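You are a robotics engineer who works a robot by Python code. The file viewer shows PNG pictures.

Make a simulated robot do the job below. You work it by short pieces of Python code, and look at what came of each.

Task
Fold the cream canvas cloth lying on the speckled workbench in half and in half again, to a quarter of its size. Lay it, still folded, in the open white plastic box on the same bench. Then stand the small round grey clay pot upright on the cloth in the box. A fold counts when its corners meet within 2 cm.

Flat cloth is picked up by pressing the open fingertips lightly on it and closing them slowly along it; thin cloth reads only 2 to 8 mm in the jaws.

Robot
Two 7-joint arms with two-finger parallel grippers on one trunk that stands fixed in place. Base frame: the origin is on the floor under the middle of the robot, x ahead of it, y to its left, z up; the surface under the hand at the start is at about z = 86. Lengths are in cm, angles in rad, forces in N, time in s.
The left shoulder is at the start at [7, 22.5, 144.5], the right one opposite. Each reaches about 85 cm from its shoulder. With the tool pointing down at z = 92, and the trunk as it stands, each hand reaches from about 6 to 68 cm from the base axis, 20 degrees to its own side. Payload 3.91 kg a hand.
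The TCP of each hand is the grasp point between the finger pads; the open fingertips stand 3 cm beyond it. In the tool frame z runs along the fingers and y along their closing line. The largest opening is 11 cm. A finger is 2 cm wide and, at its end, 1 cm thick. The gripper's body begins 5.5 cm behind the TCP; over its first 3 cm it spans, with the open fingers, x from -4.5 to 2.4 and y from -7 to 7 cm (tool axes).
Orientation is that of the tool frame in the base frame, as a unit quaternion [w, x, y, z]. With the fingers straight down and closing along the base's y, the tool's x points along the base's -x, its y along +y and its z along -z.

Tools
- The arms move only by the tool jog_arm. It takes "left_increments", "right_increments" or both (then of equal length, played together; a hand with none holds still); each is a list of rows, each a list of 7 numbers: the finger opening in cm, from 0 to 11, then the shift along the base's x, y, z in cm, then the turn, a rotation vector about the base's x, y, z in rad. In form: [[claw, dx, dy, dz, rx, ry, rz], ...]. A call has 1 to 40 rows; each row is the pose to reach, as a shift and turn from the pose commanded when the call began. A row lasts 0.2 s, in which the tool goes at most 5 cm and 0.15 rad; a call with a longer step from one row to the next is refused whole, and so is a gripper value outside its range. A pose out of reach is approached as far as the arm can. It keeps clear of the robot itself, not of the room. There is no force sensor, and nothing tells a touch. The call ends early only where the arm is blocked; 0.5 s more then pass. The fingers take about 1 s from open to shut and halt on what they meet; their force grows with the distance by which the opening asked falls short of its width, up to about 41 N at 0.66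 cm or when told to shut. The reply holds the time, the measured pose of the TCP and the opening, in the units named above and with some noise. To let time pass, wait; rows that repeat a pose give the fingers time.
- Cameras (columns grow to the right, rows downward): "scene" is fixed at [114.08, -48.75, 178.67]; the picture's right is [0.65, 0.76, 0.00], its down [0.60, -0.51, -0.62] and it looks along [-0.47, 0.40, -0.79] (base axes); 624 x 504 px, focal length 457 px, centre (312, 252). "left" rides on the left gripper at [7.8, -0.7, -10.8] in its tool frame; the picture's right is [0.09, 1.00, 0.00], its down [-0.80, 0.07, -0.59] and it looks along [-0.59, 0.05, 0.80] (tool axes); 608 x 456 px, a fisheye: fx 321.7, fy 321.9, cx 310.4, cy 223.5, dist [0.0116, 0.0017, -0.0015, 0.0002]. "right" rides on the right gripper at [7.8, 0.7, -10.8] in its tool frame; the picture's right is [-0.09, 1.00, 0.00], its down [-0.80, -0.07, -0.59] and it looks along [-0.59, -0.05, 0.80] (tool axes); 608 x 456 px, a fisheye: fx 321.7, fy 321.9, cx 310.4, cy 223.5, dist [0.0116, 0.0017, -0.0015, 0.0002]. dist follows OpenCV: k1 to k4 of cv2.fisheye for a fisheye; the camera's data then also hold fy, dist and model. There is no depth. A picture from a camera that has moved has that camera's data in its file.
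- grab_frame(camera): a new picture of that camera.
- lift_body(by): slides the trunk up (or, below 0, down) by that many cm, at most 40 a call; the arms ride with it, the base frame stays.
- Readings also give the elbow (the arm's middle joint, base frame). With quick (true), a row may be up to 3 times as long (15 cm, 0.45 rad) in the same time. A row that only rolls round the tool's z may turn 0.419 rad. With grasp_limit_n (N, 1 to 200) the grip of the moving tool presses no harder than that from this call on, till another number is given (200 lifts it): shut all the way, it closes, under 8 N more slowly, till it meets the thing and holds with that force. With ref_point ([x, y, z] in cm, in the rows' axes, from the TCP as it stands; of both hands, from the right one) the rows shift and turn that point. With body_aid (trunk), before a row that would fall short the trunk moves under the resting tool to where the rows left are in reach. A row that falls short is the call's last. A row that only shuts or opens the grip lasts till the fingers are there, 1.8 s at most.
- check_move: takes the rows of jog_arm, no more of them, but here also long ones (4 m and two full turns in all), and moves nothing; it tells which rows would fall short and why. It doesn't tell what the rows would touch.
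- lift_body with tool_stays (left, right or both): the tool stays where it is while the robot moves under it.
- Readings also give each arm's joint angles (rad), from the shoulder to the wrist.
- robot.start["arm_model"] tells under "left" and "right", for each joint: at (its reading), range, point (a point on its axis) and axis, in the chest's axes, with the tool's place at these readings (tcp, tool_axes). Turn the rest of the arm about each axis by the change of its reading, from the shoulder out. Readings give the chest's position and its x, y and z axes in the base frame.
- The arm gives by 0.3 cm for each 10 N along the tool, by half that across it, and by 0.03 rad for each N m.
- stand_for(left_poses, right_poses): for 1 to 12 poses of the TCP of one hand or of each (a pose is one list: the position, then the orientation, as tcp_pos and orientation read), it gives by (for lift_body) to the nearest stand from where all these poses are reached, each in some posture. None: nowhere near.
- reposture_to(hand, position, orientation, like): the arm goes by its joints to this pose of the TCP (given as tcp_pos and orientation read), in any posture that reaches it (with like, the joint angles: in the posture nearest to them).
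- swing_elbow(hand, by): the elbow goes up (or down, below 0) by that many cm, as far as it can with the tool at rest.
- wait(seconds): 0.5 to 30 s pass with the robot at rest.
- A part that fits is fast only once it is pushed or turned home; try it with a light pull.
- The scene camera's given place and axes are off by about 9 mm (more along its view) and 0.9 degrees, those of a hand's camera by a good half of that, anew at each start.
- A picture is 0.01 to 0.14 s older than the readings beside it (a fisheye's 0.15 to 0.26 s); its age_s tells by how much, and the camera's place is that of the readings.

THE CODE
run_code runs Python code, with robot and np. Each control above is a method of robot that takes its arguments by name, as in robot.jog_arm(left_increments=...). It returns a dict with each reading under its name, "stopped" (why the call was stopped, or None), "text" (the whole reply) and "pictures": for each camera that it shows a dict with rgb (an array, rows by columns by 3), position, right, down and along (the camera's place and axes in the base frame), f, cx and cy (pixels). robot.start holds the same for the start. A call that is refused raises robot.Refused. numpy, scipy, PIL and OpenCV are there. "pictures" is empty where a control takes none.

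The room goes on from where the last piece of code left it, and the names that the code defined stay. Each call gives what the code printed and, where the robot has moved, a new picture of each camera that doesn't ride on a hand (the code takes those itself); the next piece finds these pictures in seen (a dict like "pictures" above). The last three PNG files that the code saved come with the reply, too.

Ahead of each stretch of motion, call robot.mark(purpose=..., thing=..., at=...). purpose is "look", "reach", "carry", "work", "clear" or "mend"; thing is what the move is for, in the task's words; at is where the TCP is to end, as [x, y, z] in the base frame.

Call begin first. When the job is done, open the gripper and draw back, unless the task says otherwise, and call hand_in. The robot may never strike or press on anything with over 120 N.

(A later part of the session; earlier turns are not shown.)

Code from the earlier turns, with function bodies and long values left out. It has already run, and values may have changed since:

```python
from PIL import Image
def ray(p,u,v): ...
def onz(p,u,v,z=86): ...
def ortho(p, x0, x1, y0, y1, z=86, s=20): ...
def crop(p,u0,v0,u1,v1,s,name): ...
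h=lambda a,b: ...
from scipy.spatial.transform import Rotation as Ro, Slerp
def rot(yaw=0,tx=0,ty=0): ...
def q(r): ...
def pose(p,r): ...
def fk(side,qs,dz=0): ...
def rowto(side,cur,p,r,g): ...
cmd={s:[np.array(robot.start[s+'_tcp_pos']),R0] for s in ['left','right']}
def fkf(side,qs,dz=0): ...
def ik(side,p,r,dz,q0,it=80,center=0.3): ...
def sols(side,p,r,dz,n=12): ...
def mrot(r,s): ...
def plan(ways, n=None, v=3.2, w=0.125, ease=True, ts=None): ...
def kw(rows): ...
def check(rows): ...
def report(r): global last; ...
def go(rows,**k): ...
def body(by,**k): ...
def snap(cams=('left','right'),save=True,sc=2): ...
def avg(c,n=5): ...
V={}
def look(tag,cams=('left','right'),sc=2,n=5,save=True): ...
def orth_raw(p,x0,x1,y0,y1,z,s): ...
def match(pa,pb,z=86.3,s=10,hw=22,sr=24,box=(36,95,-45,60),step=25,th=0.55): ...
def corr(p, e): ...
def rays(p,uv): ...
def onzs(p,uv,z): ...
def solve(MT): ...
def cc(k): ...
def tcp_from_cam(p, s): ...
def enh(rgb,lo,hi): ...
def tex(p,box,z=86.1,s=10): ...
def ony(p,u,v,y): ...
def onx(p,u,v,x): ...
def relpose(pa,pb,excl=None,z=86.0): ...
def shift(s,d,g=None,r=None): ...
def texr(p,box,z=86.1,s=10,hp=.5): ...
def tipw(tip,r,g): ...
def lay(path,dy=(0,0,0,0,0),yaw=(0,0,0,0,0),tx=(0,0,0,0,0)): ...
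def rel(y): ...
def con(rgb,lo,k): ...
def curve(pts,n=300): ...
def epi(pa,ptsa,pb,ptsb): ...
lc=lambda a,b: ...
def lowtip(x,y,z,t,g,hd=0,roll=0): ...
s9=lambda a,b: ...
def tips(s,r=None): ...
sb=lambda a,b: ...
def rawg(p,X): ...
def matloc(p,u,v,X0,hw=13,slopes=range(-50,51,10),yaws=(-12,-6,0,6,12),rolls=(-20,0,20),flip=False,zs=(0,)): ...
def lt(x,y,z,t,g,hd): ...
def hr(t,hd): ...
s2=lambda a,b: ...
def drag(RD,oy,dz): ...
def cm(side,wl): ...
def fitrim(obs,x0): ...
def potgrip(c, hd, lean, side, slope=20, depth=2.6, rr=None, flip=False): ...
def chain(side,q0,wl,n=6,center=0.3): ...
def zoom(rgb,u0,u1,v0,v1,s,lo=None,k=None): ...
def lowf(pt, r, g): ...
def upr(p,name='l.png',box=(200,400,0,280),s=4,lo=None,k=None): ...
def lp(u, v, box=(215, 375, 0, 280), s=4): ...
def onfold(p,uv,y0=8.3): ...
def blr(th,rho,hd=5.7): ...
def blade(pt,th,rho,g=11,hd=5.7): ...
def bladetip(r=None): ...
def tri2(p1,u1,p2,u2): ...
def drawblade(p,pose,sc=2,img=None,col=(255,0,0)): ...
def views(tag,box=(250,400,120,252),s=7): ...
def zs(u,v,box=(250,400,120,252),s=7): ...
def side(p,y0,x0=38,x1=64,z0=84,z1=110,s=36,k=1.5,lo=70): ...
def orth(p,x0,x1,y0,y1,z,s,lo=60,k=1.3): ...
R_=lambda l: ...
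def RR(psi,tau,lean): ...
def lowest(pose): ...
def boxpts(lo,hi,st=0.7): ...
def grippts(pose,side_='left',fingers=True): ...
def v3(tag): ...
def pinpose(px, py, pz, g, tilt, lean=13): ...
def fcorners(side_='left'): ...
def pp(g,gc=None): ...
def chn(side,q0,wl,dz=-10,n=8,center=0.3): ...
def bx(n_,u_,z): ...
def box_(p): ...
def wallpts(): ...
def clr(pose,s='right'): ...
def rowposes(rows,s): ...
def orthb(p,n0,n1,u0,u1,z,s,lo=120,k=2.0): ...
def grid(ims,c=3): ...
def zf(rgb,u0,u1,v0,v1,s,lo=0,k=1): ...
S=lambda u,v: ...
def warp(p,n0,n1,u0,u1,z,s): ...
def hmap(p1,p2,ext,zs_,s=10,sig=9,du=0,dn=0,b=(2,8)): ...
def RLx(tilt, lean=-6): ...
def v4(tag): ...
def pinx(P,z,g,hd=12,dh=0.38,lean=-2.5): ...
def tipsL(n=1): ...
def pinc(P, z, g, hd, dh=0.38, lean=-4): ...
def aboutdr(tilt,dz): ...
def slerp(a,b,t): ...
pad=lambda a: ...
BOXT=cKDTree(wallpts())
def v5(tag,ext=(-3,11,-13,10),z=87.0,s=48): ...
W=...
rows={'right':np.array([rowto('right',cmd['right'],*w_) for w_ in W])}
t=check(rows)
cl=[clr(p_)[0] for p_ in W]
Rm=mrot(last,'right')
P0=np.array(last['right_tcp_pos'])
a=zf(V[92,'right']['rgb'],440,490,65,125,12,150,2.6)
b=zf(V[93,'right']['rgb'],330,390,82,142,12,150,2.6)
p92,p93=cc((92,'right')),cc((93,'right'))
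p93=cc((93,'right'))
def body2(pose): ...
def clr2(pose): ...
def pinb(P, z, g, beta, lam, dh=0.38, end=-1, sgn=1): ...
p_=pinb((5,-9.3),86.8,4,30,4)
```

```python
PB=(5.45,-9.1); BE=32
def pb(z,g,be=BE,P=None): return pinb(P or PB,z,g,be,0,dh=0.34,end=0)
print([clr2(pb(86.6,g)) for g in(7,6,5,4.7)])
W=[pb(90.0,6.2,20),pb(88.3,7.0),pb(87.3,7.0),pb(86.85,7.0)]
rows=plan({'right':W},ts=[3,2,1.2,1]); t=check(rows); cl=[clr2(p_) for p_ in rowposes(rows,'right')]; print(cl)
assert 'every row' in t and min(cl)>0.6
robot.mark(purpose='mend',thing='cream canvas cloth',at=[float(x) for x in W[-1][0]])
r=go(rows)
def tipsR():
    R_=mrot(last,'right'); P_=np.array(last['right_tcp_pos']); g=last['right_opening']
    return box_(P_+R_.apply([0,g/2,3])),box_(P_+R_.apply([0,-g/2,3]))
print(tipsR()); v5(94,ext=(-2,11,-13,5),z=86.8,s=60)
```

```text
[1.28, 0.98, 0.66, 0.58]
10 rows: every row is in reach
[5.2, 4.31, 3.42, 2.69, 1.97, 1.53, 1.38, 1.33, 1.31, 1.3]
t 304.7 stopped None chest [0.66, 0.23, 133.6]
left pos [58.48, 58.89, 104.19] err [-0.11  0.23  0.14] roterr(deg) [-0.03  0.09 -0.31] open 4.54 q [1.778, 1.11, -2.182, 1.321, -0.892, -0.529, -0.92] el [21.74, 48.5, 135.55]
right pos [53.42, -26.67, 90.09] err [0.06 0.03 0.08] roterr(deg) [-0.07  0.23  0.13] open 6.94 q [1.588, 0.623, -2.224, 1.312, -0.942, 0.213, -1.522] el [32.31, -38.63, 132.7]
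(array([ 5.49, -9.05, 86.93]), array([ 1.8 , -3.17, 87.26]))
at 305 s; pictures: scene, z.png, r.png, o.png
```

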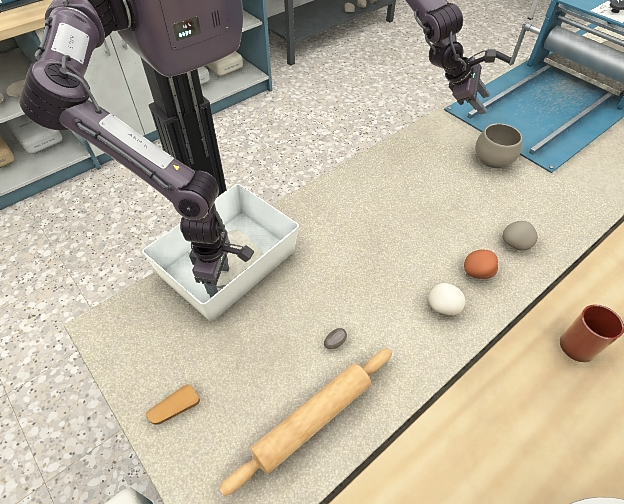

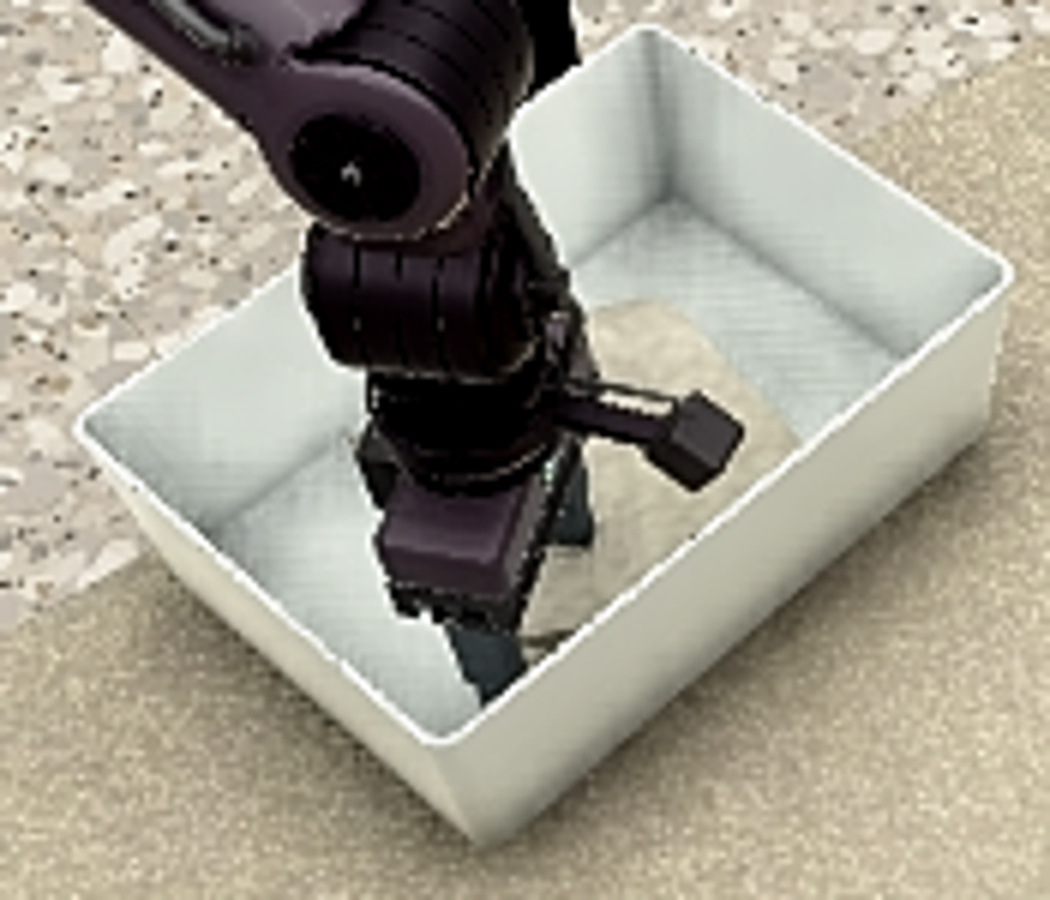

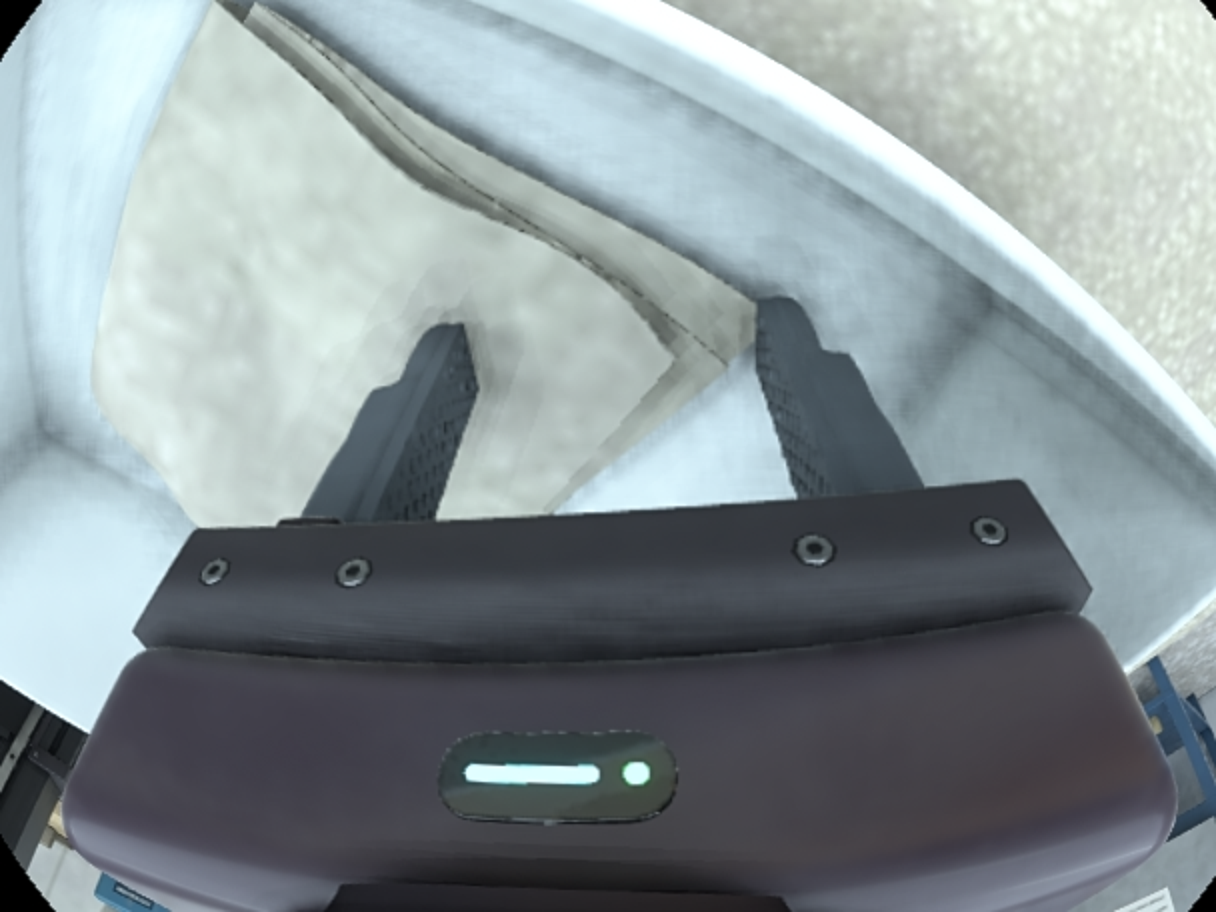

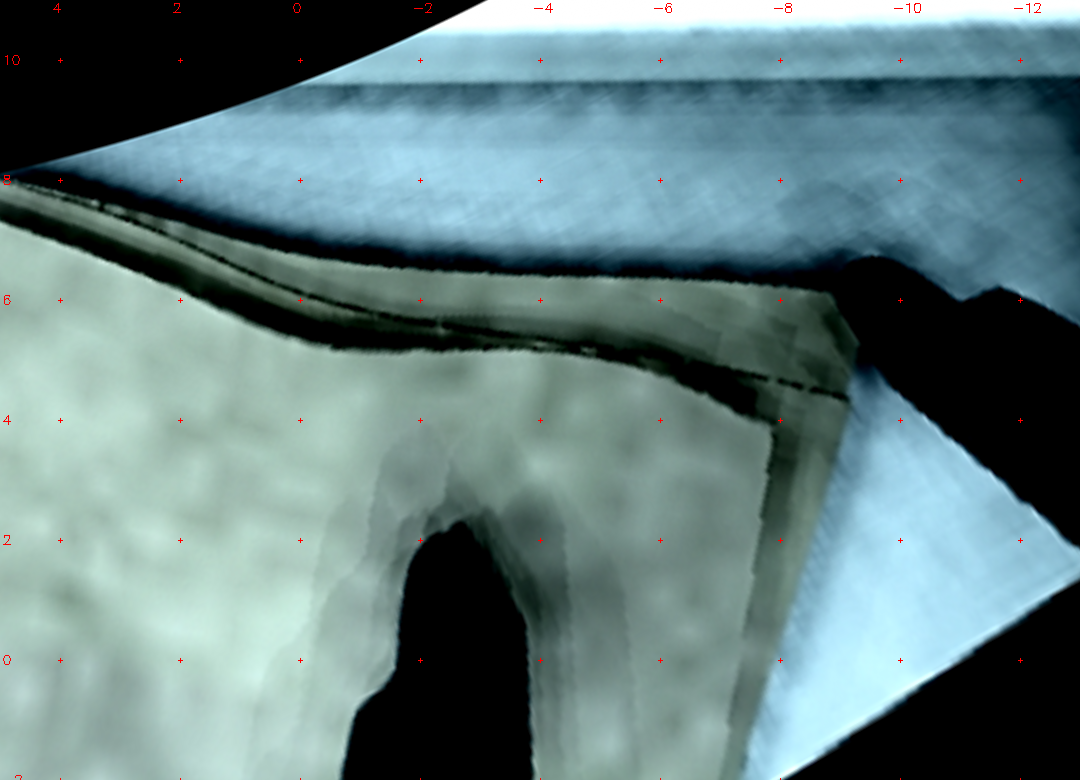

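```python
rows={'right':np.array([rowto('right',cmd['right'],*pb(z,7.0)) for z in(86.55,86.35,86.25)])}
robot.mark(purpose='mend',thing='cream canvas cloth',at=[float(x) for x in pb(86.25,5.7)[0]])
r=go(rows); print(tipsR())
e=r['right_tcp_pos'][2]-cmd['right'][0][2]
if 0.25<e<0.6:
    gs=[6.6,6.2,5.8,5.6,5.6]; ge=[6.95,6.65,6.25,5.9,5.7]
    r=go({'right':np.array([rowto('right',cmd['right'],*pb(86.25,b)[:2],a) for a,b in zip(gs,ge)])}); print(tipsR())
v5(95,ext=(-2,11,-13,5),z=86.8,s=60)
```

```text
t 305.6 stopped None chest [0.6, 0.31, 133.82]
left pos [58.43, 58.9, 104.21] err [-0.16  0.24  0.16] roterr(deg) [-0.03  0.09 -0.31] open 4.54 q [1.772, 1.107, -2.183, 1.316, -0.885, -0.529, -0.918] el [21.67, 48.47, 135.87]
right pos [53.37, -26.75, 89.76] err [ 0.01 -0.05  0.35] roterr(deg) [ 0.    0.02 -0.09] open 6.92 q [1.531, 0.634, -2.145, 1.281, -0.983, 0.176, -1.564] el [31.92, -39.01, 131.69]
(array([ 5.43, -9.11, 86.6 ]), array([ 1.77, -3.25, 86.93]))
t 307.3 stopped None chest [0.5, 0.19, 133.82]
left pos [58.44, 58.91, 104.2] err [-0.15  0.25  0.15] roterr(deg) [-0.03  0.09 -0.31] open 4.54 q [1.772, 1.105, -2.183, 1.316, -0.887, -0.529, -0.918] el [22.18, 48.39, 135.19]
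right pos [53.81, -27.14, 89.7] err [0.02 0.09 0.29] roterr(deg) [ 0.1  -0.16  0.01] open 5.52 q [1.527, 0.627, -2.145, 1.246, -0.981, 0.202, -1.585] el [31.73, -38.94, 131.39]
(array([ 5.44, -8.93, 86.55]), array([ 2.52, -4.26, 86.86]))
at 307 s; pictures: scene, z.png, r.png, o.png
```

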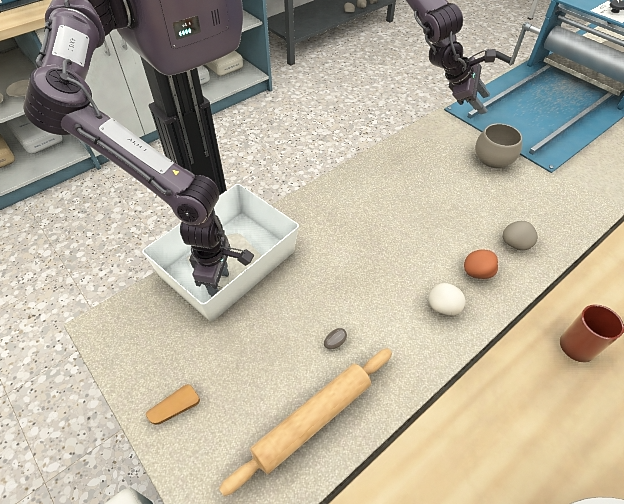

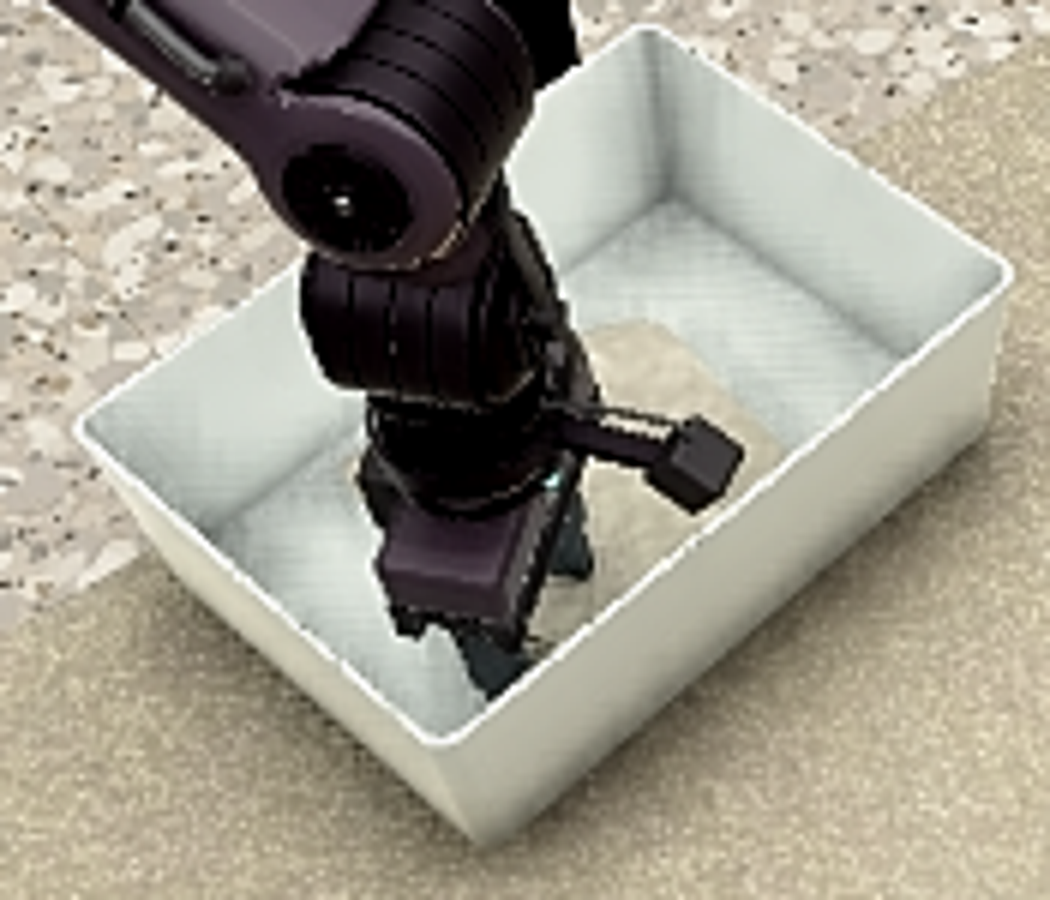

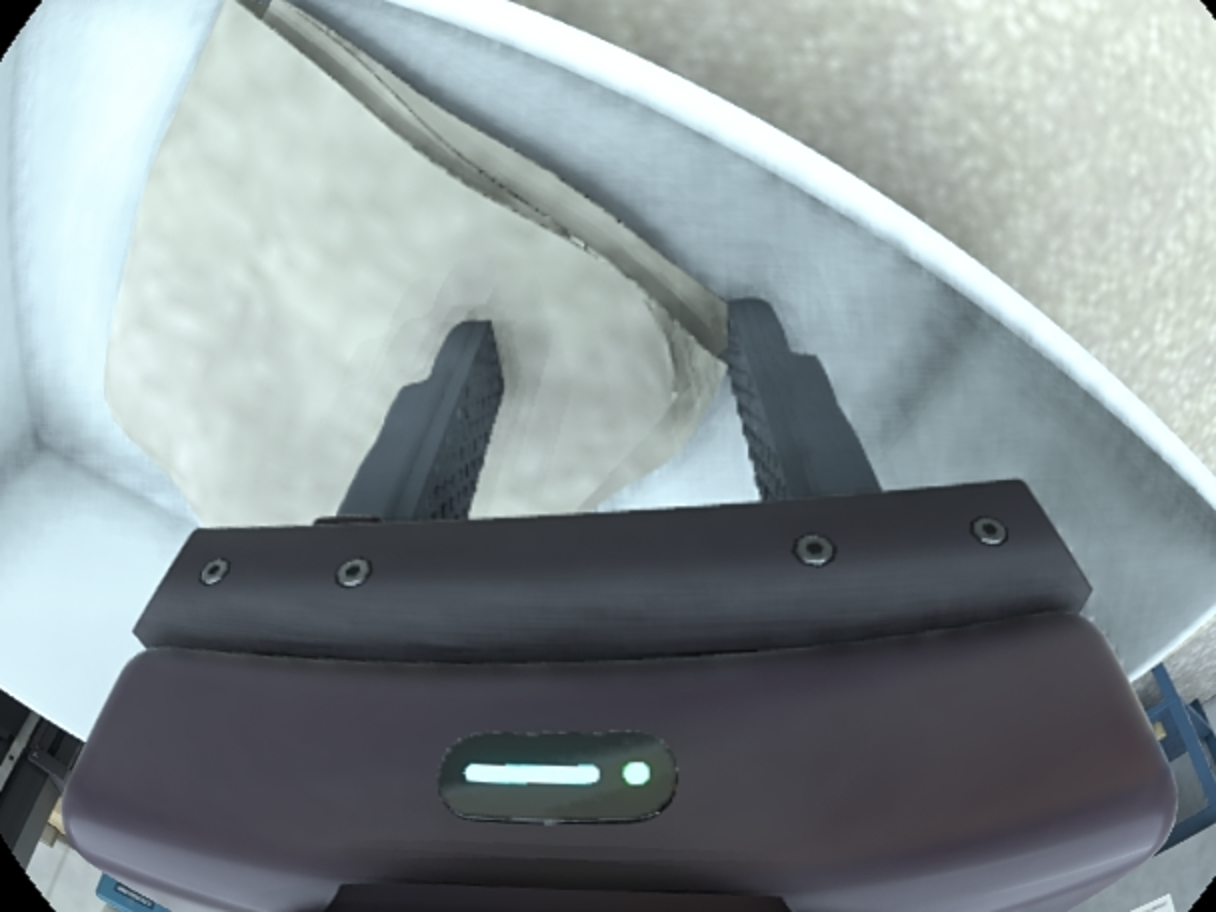

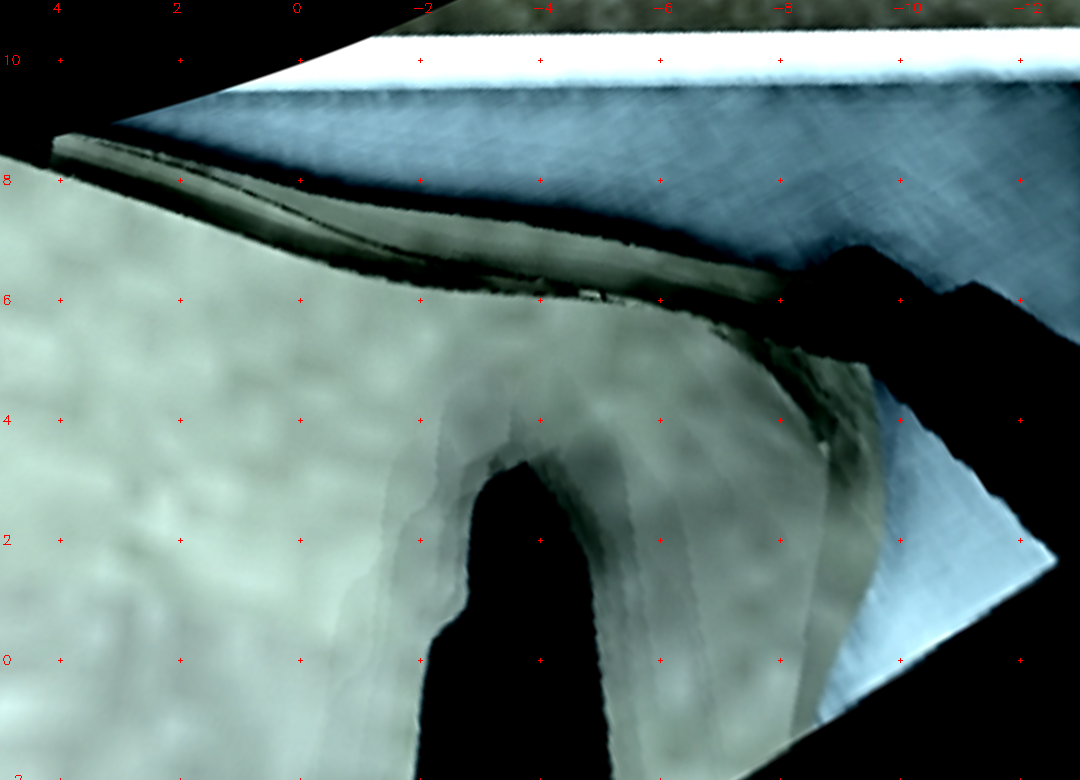

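```python
gs=[6.1,6.5,6.9,7.1,7.1]; ge=[5.75,6.05,6.45,6.8,7.05]
W=[pb(86.25,b)[:2]+(a,) for a,b in zip(gs,ge)]+[pb(86.8,7.05)[:2]+(7.1,),pb(87.8,7.05)[:2]+(7.1,),pb(89.3,7.05,28)[:2]+(7.1,)]
def pc(z,g,be,P=(6.0,-1.7),lam=12,dh=0.3): return pinb(P,z,g,be,lam,dh=dh,end=-1,sgn=-1)
W2=[tipw(bx(3.8,-5,91),RR(7.5+10,0,5),6.3),pc(90.5,5.5,-18,P=(5.2,-1.7))]
r1=np.array([rowto('right',cmd['right'],*w_) for w_ in W])
robot.mark(purpose='mend',thing='cream canvas cloth',at=[float(x) for x in W2[-1][0]])
t=check({'right':r1}); assert 'every row' in t
r=go({'right':r1}); V[96,'right']=avg('right',10)
rows=plan({'right':W2},v=2,w=0.13); t=check(rows); cl=[clr2(p_) for p_ in rowposes(rows,'right')]; print(cl)
assert 'every row' in t and min(cl)>0.8
r=go(rows); v5(97,ext=(-2,11,-13,8),z=86.8,s=52)
Image.fromarray(np.vstack([orthb(cc((96,'right')),1,10,-13,8,86.8,52),orthb(cc((97,'right')),1,10,-13,8,86.8,52)])).save('o.png')
print([clr2(pc(86.6,g,be)) for g,be in[(5.5,-28),(6,-20),(6.8,-11)]])
```

```text
8 rows: every row is in reach
t 310.2 stopped None chest [0.65, 0.13, 133.7]
left pos [58.47, 58.88, 104.21] err [-0.12  0.22  0.16] roterr(deg) [-0.03  0.09 -0.31] open 4.54 q [1.773, 1.108, -2.183, 1.318, -0.887, -0.529, -0.92] el [21.7, 48.25, 135.63]
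right pos [53.59, -26.64, 92.33] err [ 0.06 -0.1  -0.13] roterr(deg) [ 0.04  0.25 -0.08] open 7.04 q [1.576, 0.665, -2.112, 1.326, -1.044, 0.176, -1.491] el [31.67, -39.71, 132.64]
9 rows: every row is in reach
[2.62, 3.42, 4.1, 4.53, 4.97, 4.81, 4.01, 3.4, 3.14]
t 313.0 stopped None chest [0.63, 0.05, 133.53]
left pos [58.47, 58.91, 104.19] err [-0.12  0.25  0.14] roterr(deg) [-0.03  0.09 -0.31] open 4.54 q [1.777, 1.11, -2.182, 1.319, -0.89, -0.529, -0.92] el [21.77, 48.65, 135.54]
right pos [54.32, -24.6, 93.76] err [ 0.16 -0.   -0.02] roterr(deg) [ 0.01 -0.04  0.03] open 5.58 q [1.534, 0.731, -1.977, 1.543, -1.061, -0.223, -0.588] el [30.44, -40.98, 131.82]
[1.21, 1.7, 2.22]
at 313 s; pictures: scene, z.png, r.png, o.png
```

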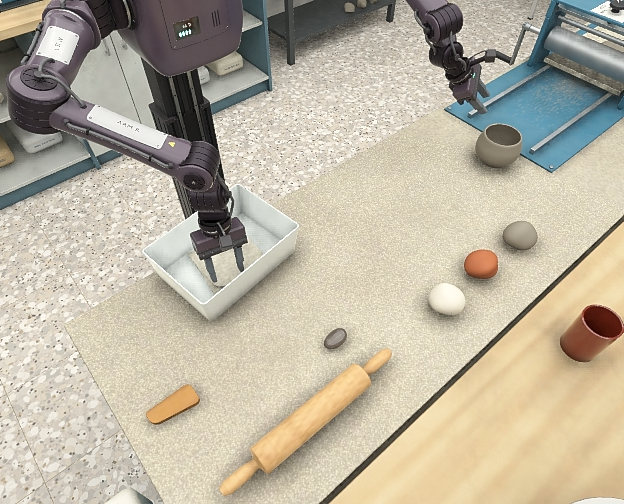

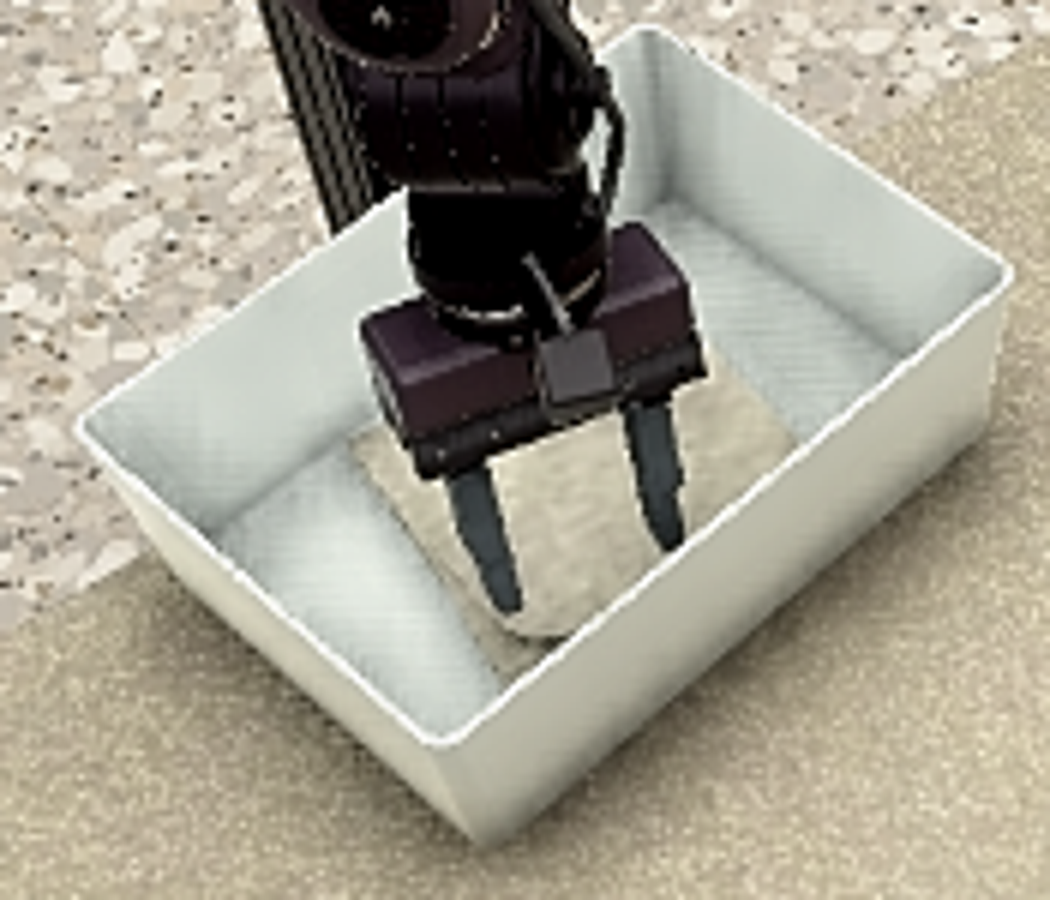

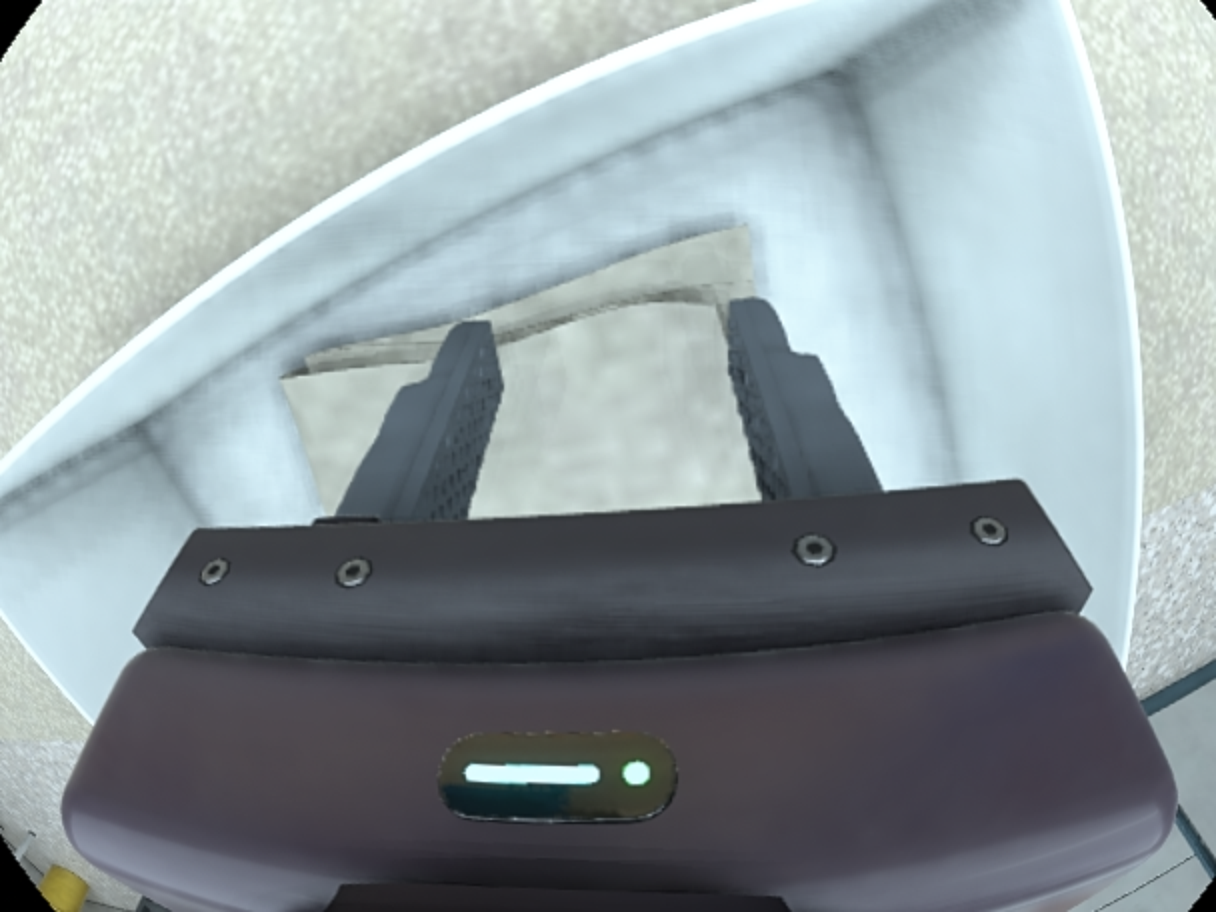

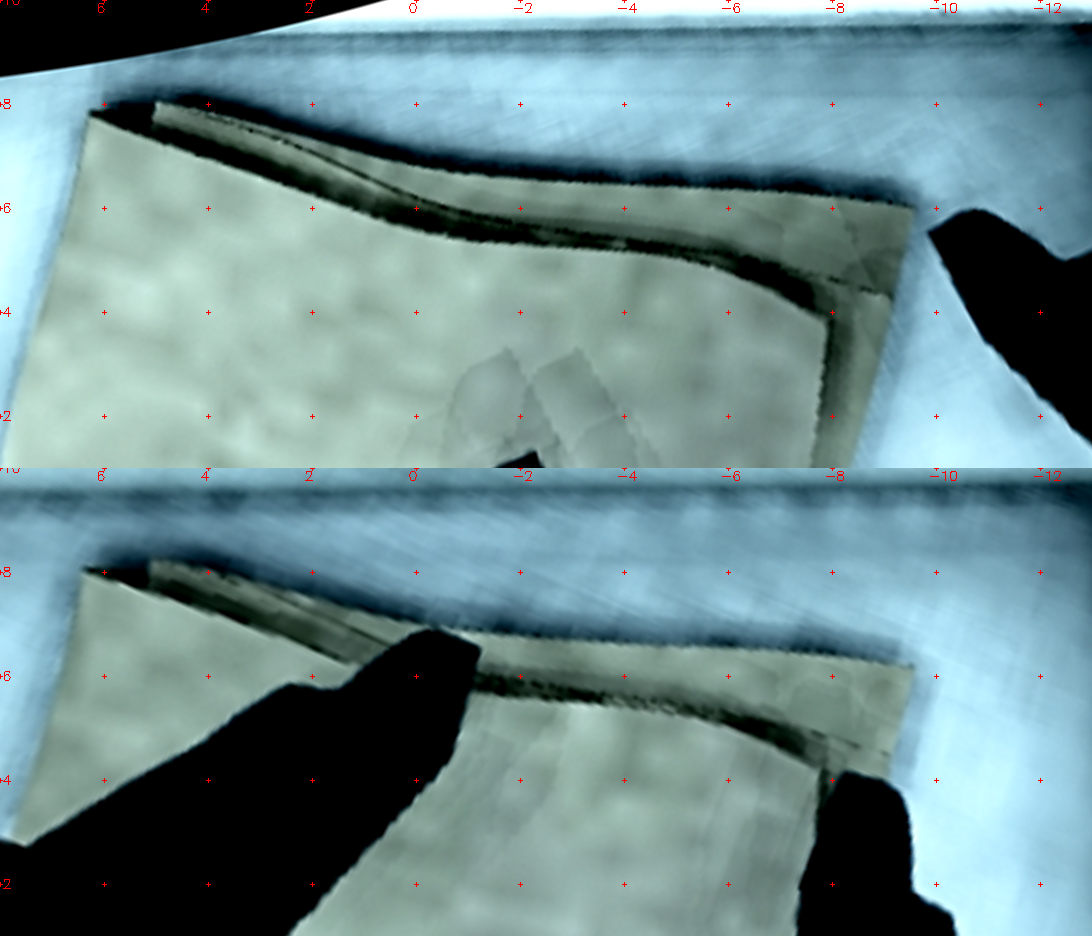

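```python
PP1=(6.05,-1.9)
W=[pc(88.6,5.5,-28,PP1),pc(87.4,5.5,-28,PP1),pc(86.7,5.5,-28,PP1),pc(86.36,5.5,-28,PP1)]
rows=plan({'right':W},ts=[2,1.3,1.1,1]); t=check(rows); cl=[clr2(p_) for p_ in rowposes(rows,'right')]; print(cl)
assert 'every row' in t and min(cl)>0.8
robot.mark(purpose='mend',thing='cream canvas cloth',at=[float(x) for x in W[-1][0]])
r=go(rows)
def endsR(e=-1):
    R_=mrot(last,'right'); P_=np.array(last['right_tcp_pos']); g=last['right_opening']
    return box_(P_+R_.apply([e,g/2,3])),box_(P_+R_.apply([e,-g/2,3]))
print(endsR()); v5(98,ext=(-2,11,-13,8),z=86.8,s=52)
```

```text
8 rows: every row is in reach
[2.8, 2.28, 1.68, 1.27, 1.21, 1.16, 1.15, 1.14]
t 314.8 stopped None chest [0.52, 0.19, 133.69]
left pos [58.35, 58.85, 104.25] err [-0.24  0.19  0.2 ] roterr(deg) [ 0.09 -0.18 -0.11] open 4.54 q [1.775, 1.108, -2.182, 1.319, -0.89, -0.529, -0.92] el [21.78, 48.58, 135.58]
right pos [54.62, -24.56, 90.01] err [0.04 0.06 0.37] roterr(deg) [0.09 0.02 0.15] open 5.52 q [1.436, 0.658, -1.963, 1.414, -1.035, -0.248, -0.459] el [31.64, -39.1, 129.6]
(array([ 3.52, -6.7 , 87.01]), array([ 6.1 , -1.83, 86.73]))
at 315 s; pictures: scene, z.png, r.png, o.png
```

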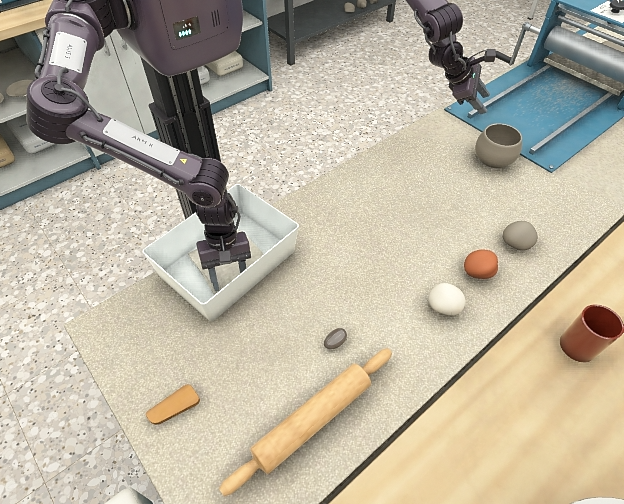

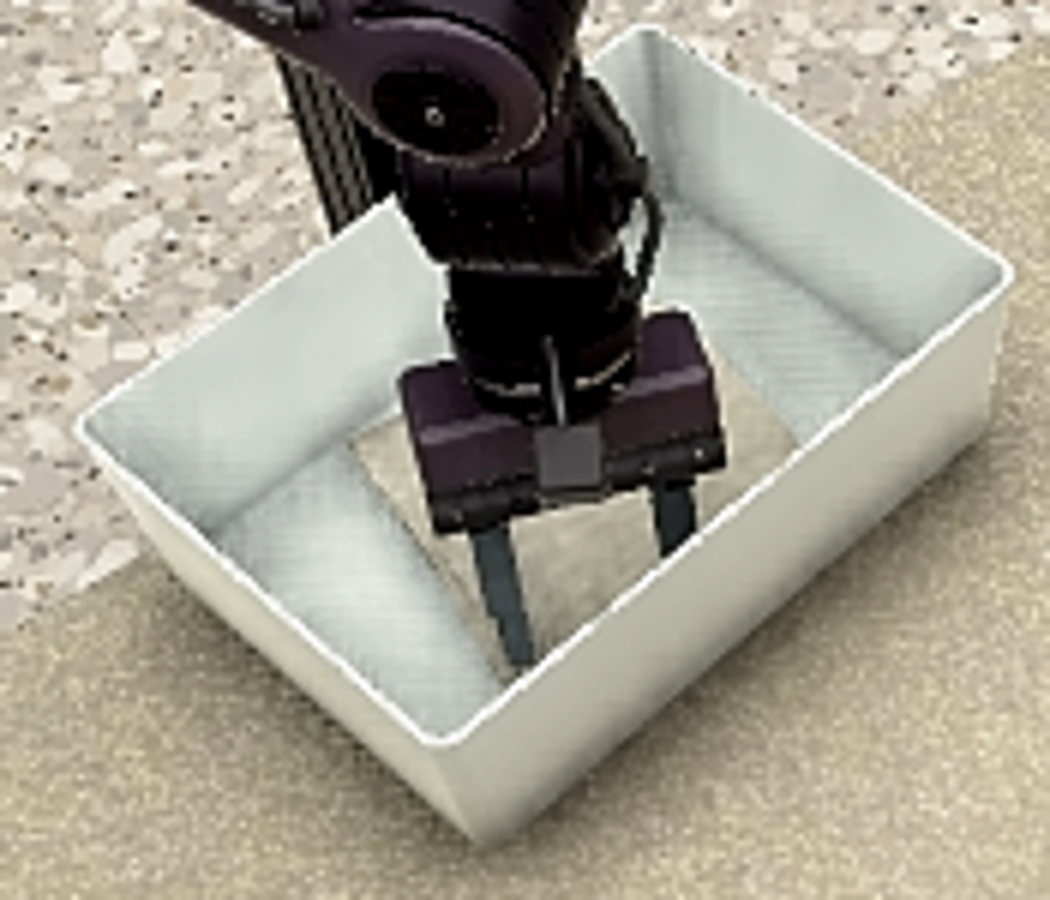

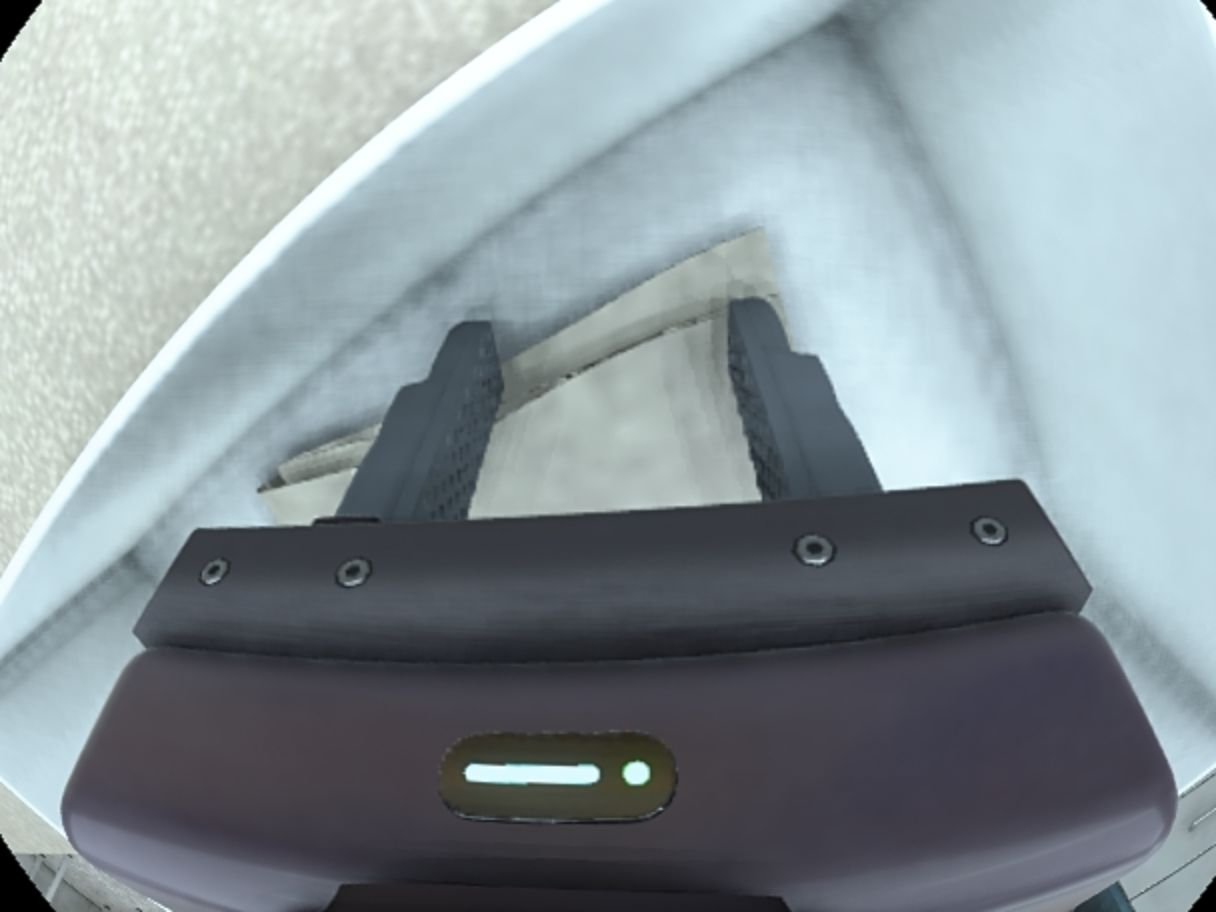

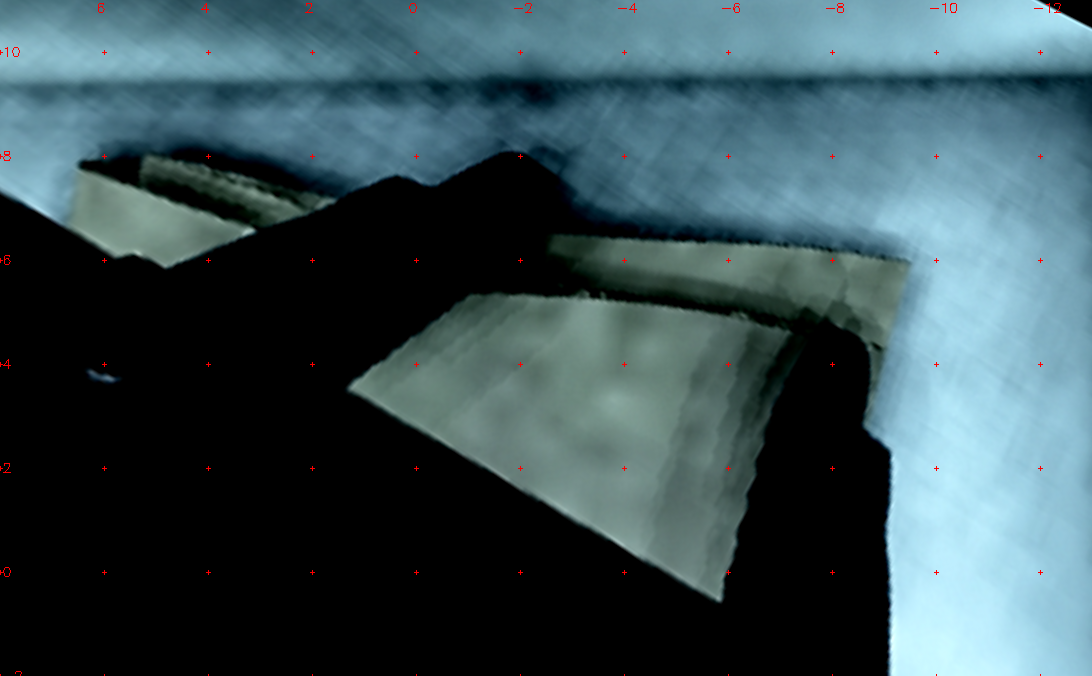

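```python
seq=[(5.85,5.55,-27.5),(6.2,5.8,-25),(6.55,6.1,-21.5),(6.85,6.4,-18),(6.85,6.65,-15.5),(6.85,6.7,-14.5)]
rows={'right':np.array([rowto('right',cmd['right'],*pc(86.36,b,be,PP1)[:2],a) for a,b,be in seq])}
robot.mark(purpose='mend',thing='cream canvas cloth',at=[float(x) for x in pc(86.36,6.7,-14.5,PP1)[0]])
r=go(rows); print(endsR()); v5(99,ext=(-2,11,-13,8),z=86.8,s=52)
Image.fromarray(np.vstack([orthb(cc((98,'right')),0,10,-13,8,86.8,52,lo=70,k=1.7),orthb(cc((99,'right')),0,10,-13,8,86.8,52,lo=70,k=1.7)])).save('o.png')
```

```text
t 316.9 stopped None chest [0.56, 0.17, 133.68]
left pos [58.39, 58.8, 104.1] err [-0.2   0.14  0.05] roterr(deg) [ 0.14  0.11 -0.14] open 4.54 q [1.775, 1.107, -2.182, 1.318, -0.89, -0.529, -0.92] el [21.78, 48.58, 135.58]
right pos [55.23, -25.31, 89.85] err [ 0.12 -0.    0.21] roterr(deg) [ 0.34  0.09 -0.26] open 6.81 q [1.457, 0.696, -2.002, 1.424, -0.951, -0.199, -0.716] el [31.11, -40.29, 130.02]
(array([ 4.46, -8.43, 86.84]), array([ 6.19, -1.84, 86.58]))
at 317 s; pictures: scene, z.png, r.png, o.png
```

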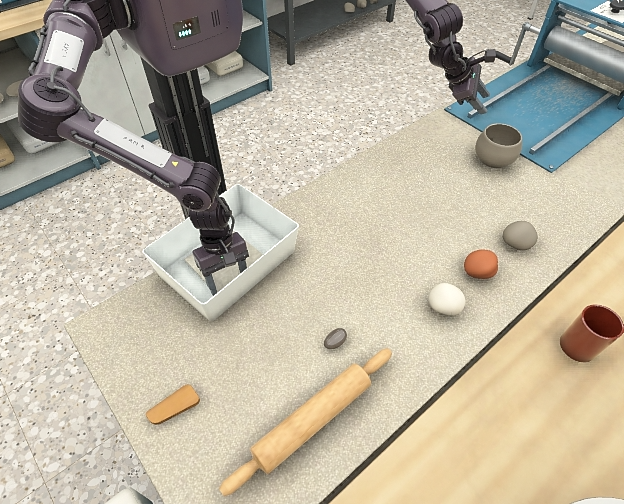

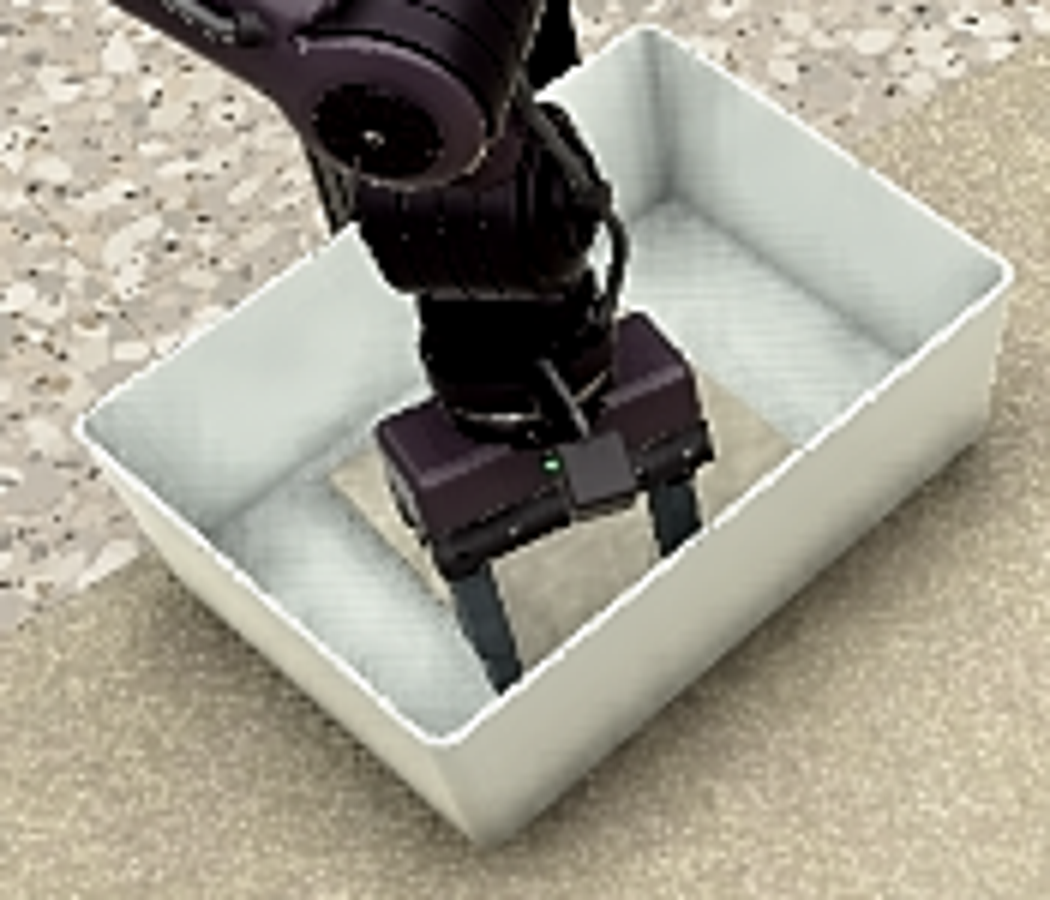

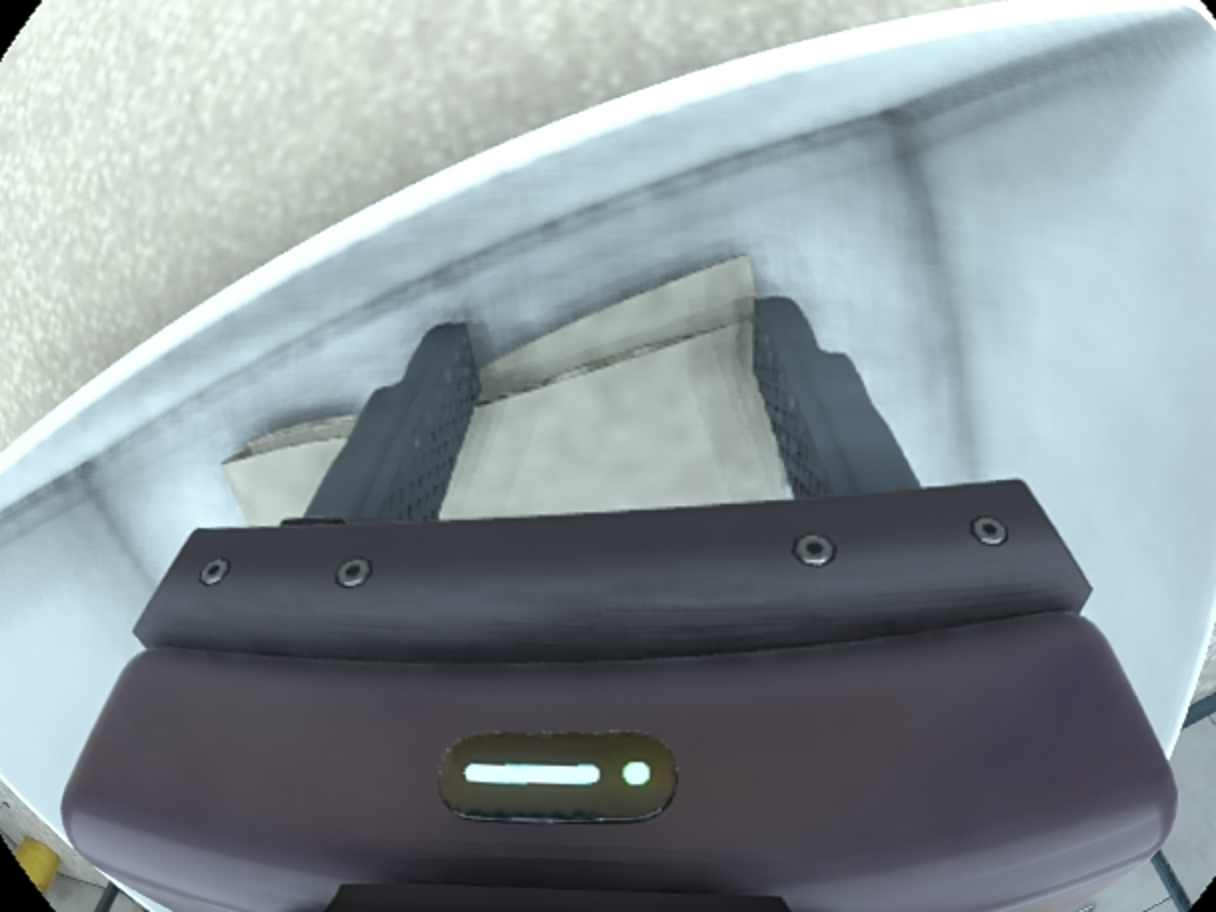

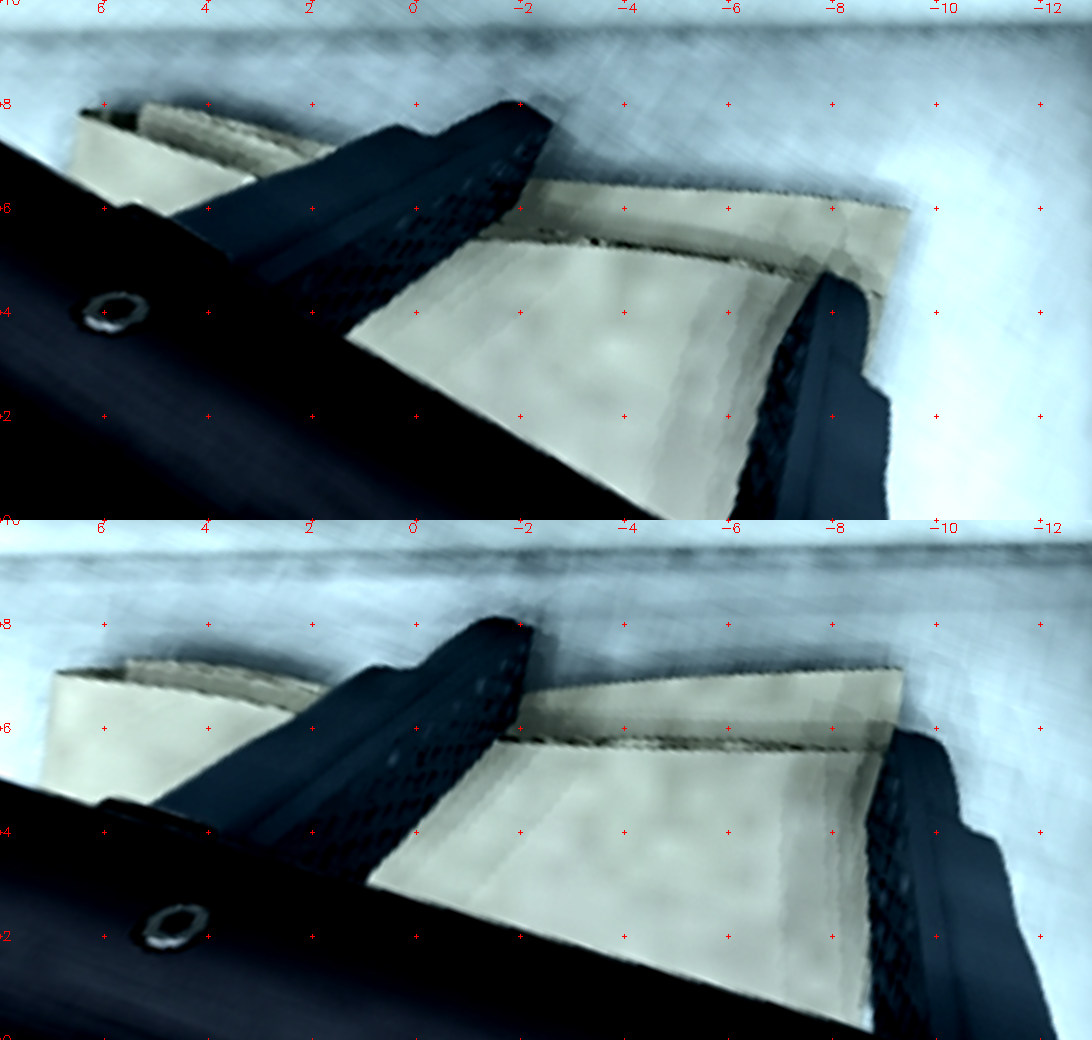

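```python
W=[pc(87.2,6.7,-14.5,PP1)[:2]+(6.85,),pc(88.6,6.7,-14,PP1)[:2]+(6.85,),tipw(bx(3.4,-4.6,91),RR(7.5-8,0,10),6.85)]
rows=plan({'right':W},v=1.5); t=check(rows); assert 'every row' in t
robot.mark(purpose='clear',thing='cream canvas cloth',at=[float(x) for x in W[-1][0]])
r=go(rows); v5(100,ext=(-2,11,-13,8),z=86.8,s=52)
```

```text
6 rows: every row is in reach
t 318.6 stopped None chest [0.61, 0.2, 133.17]
left pos [58.41, 58.82, 104.07] err [-0.18  0.16  0.02] roterr(deg) [ 0.14  0.11 -0.14] open 4.54 q [1.784, 1.112, -2.18, 1.321, -0.899, -0.529, -0.922] el [21.6, 48.65, 135.27]
right pos [52.36, -25.33, 94.01] err [ 0.   -0.23  0.06] roterr(deg) [-0.09  0.13  0.26] open 6.82 q [1.581, 0.819, -2.021, 1.621, -1.005, -0.141, -0.777] el [28.94, -43.16, 132.68]
at 319 s; pictures: scene, z.png, r.png, o.png
```

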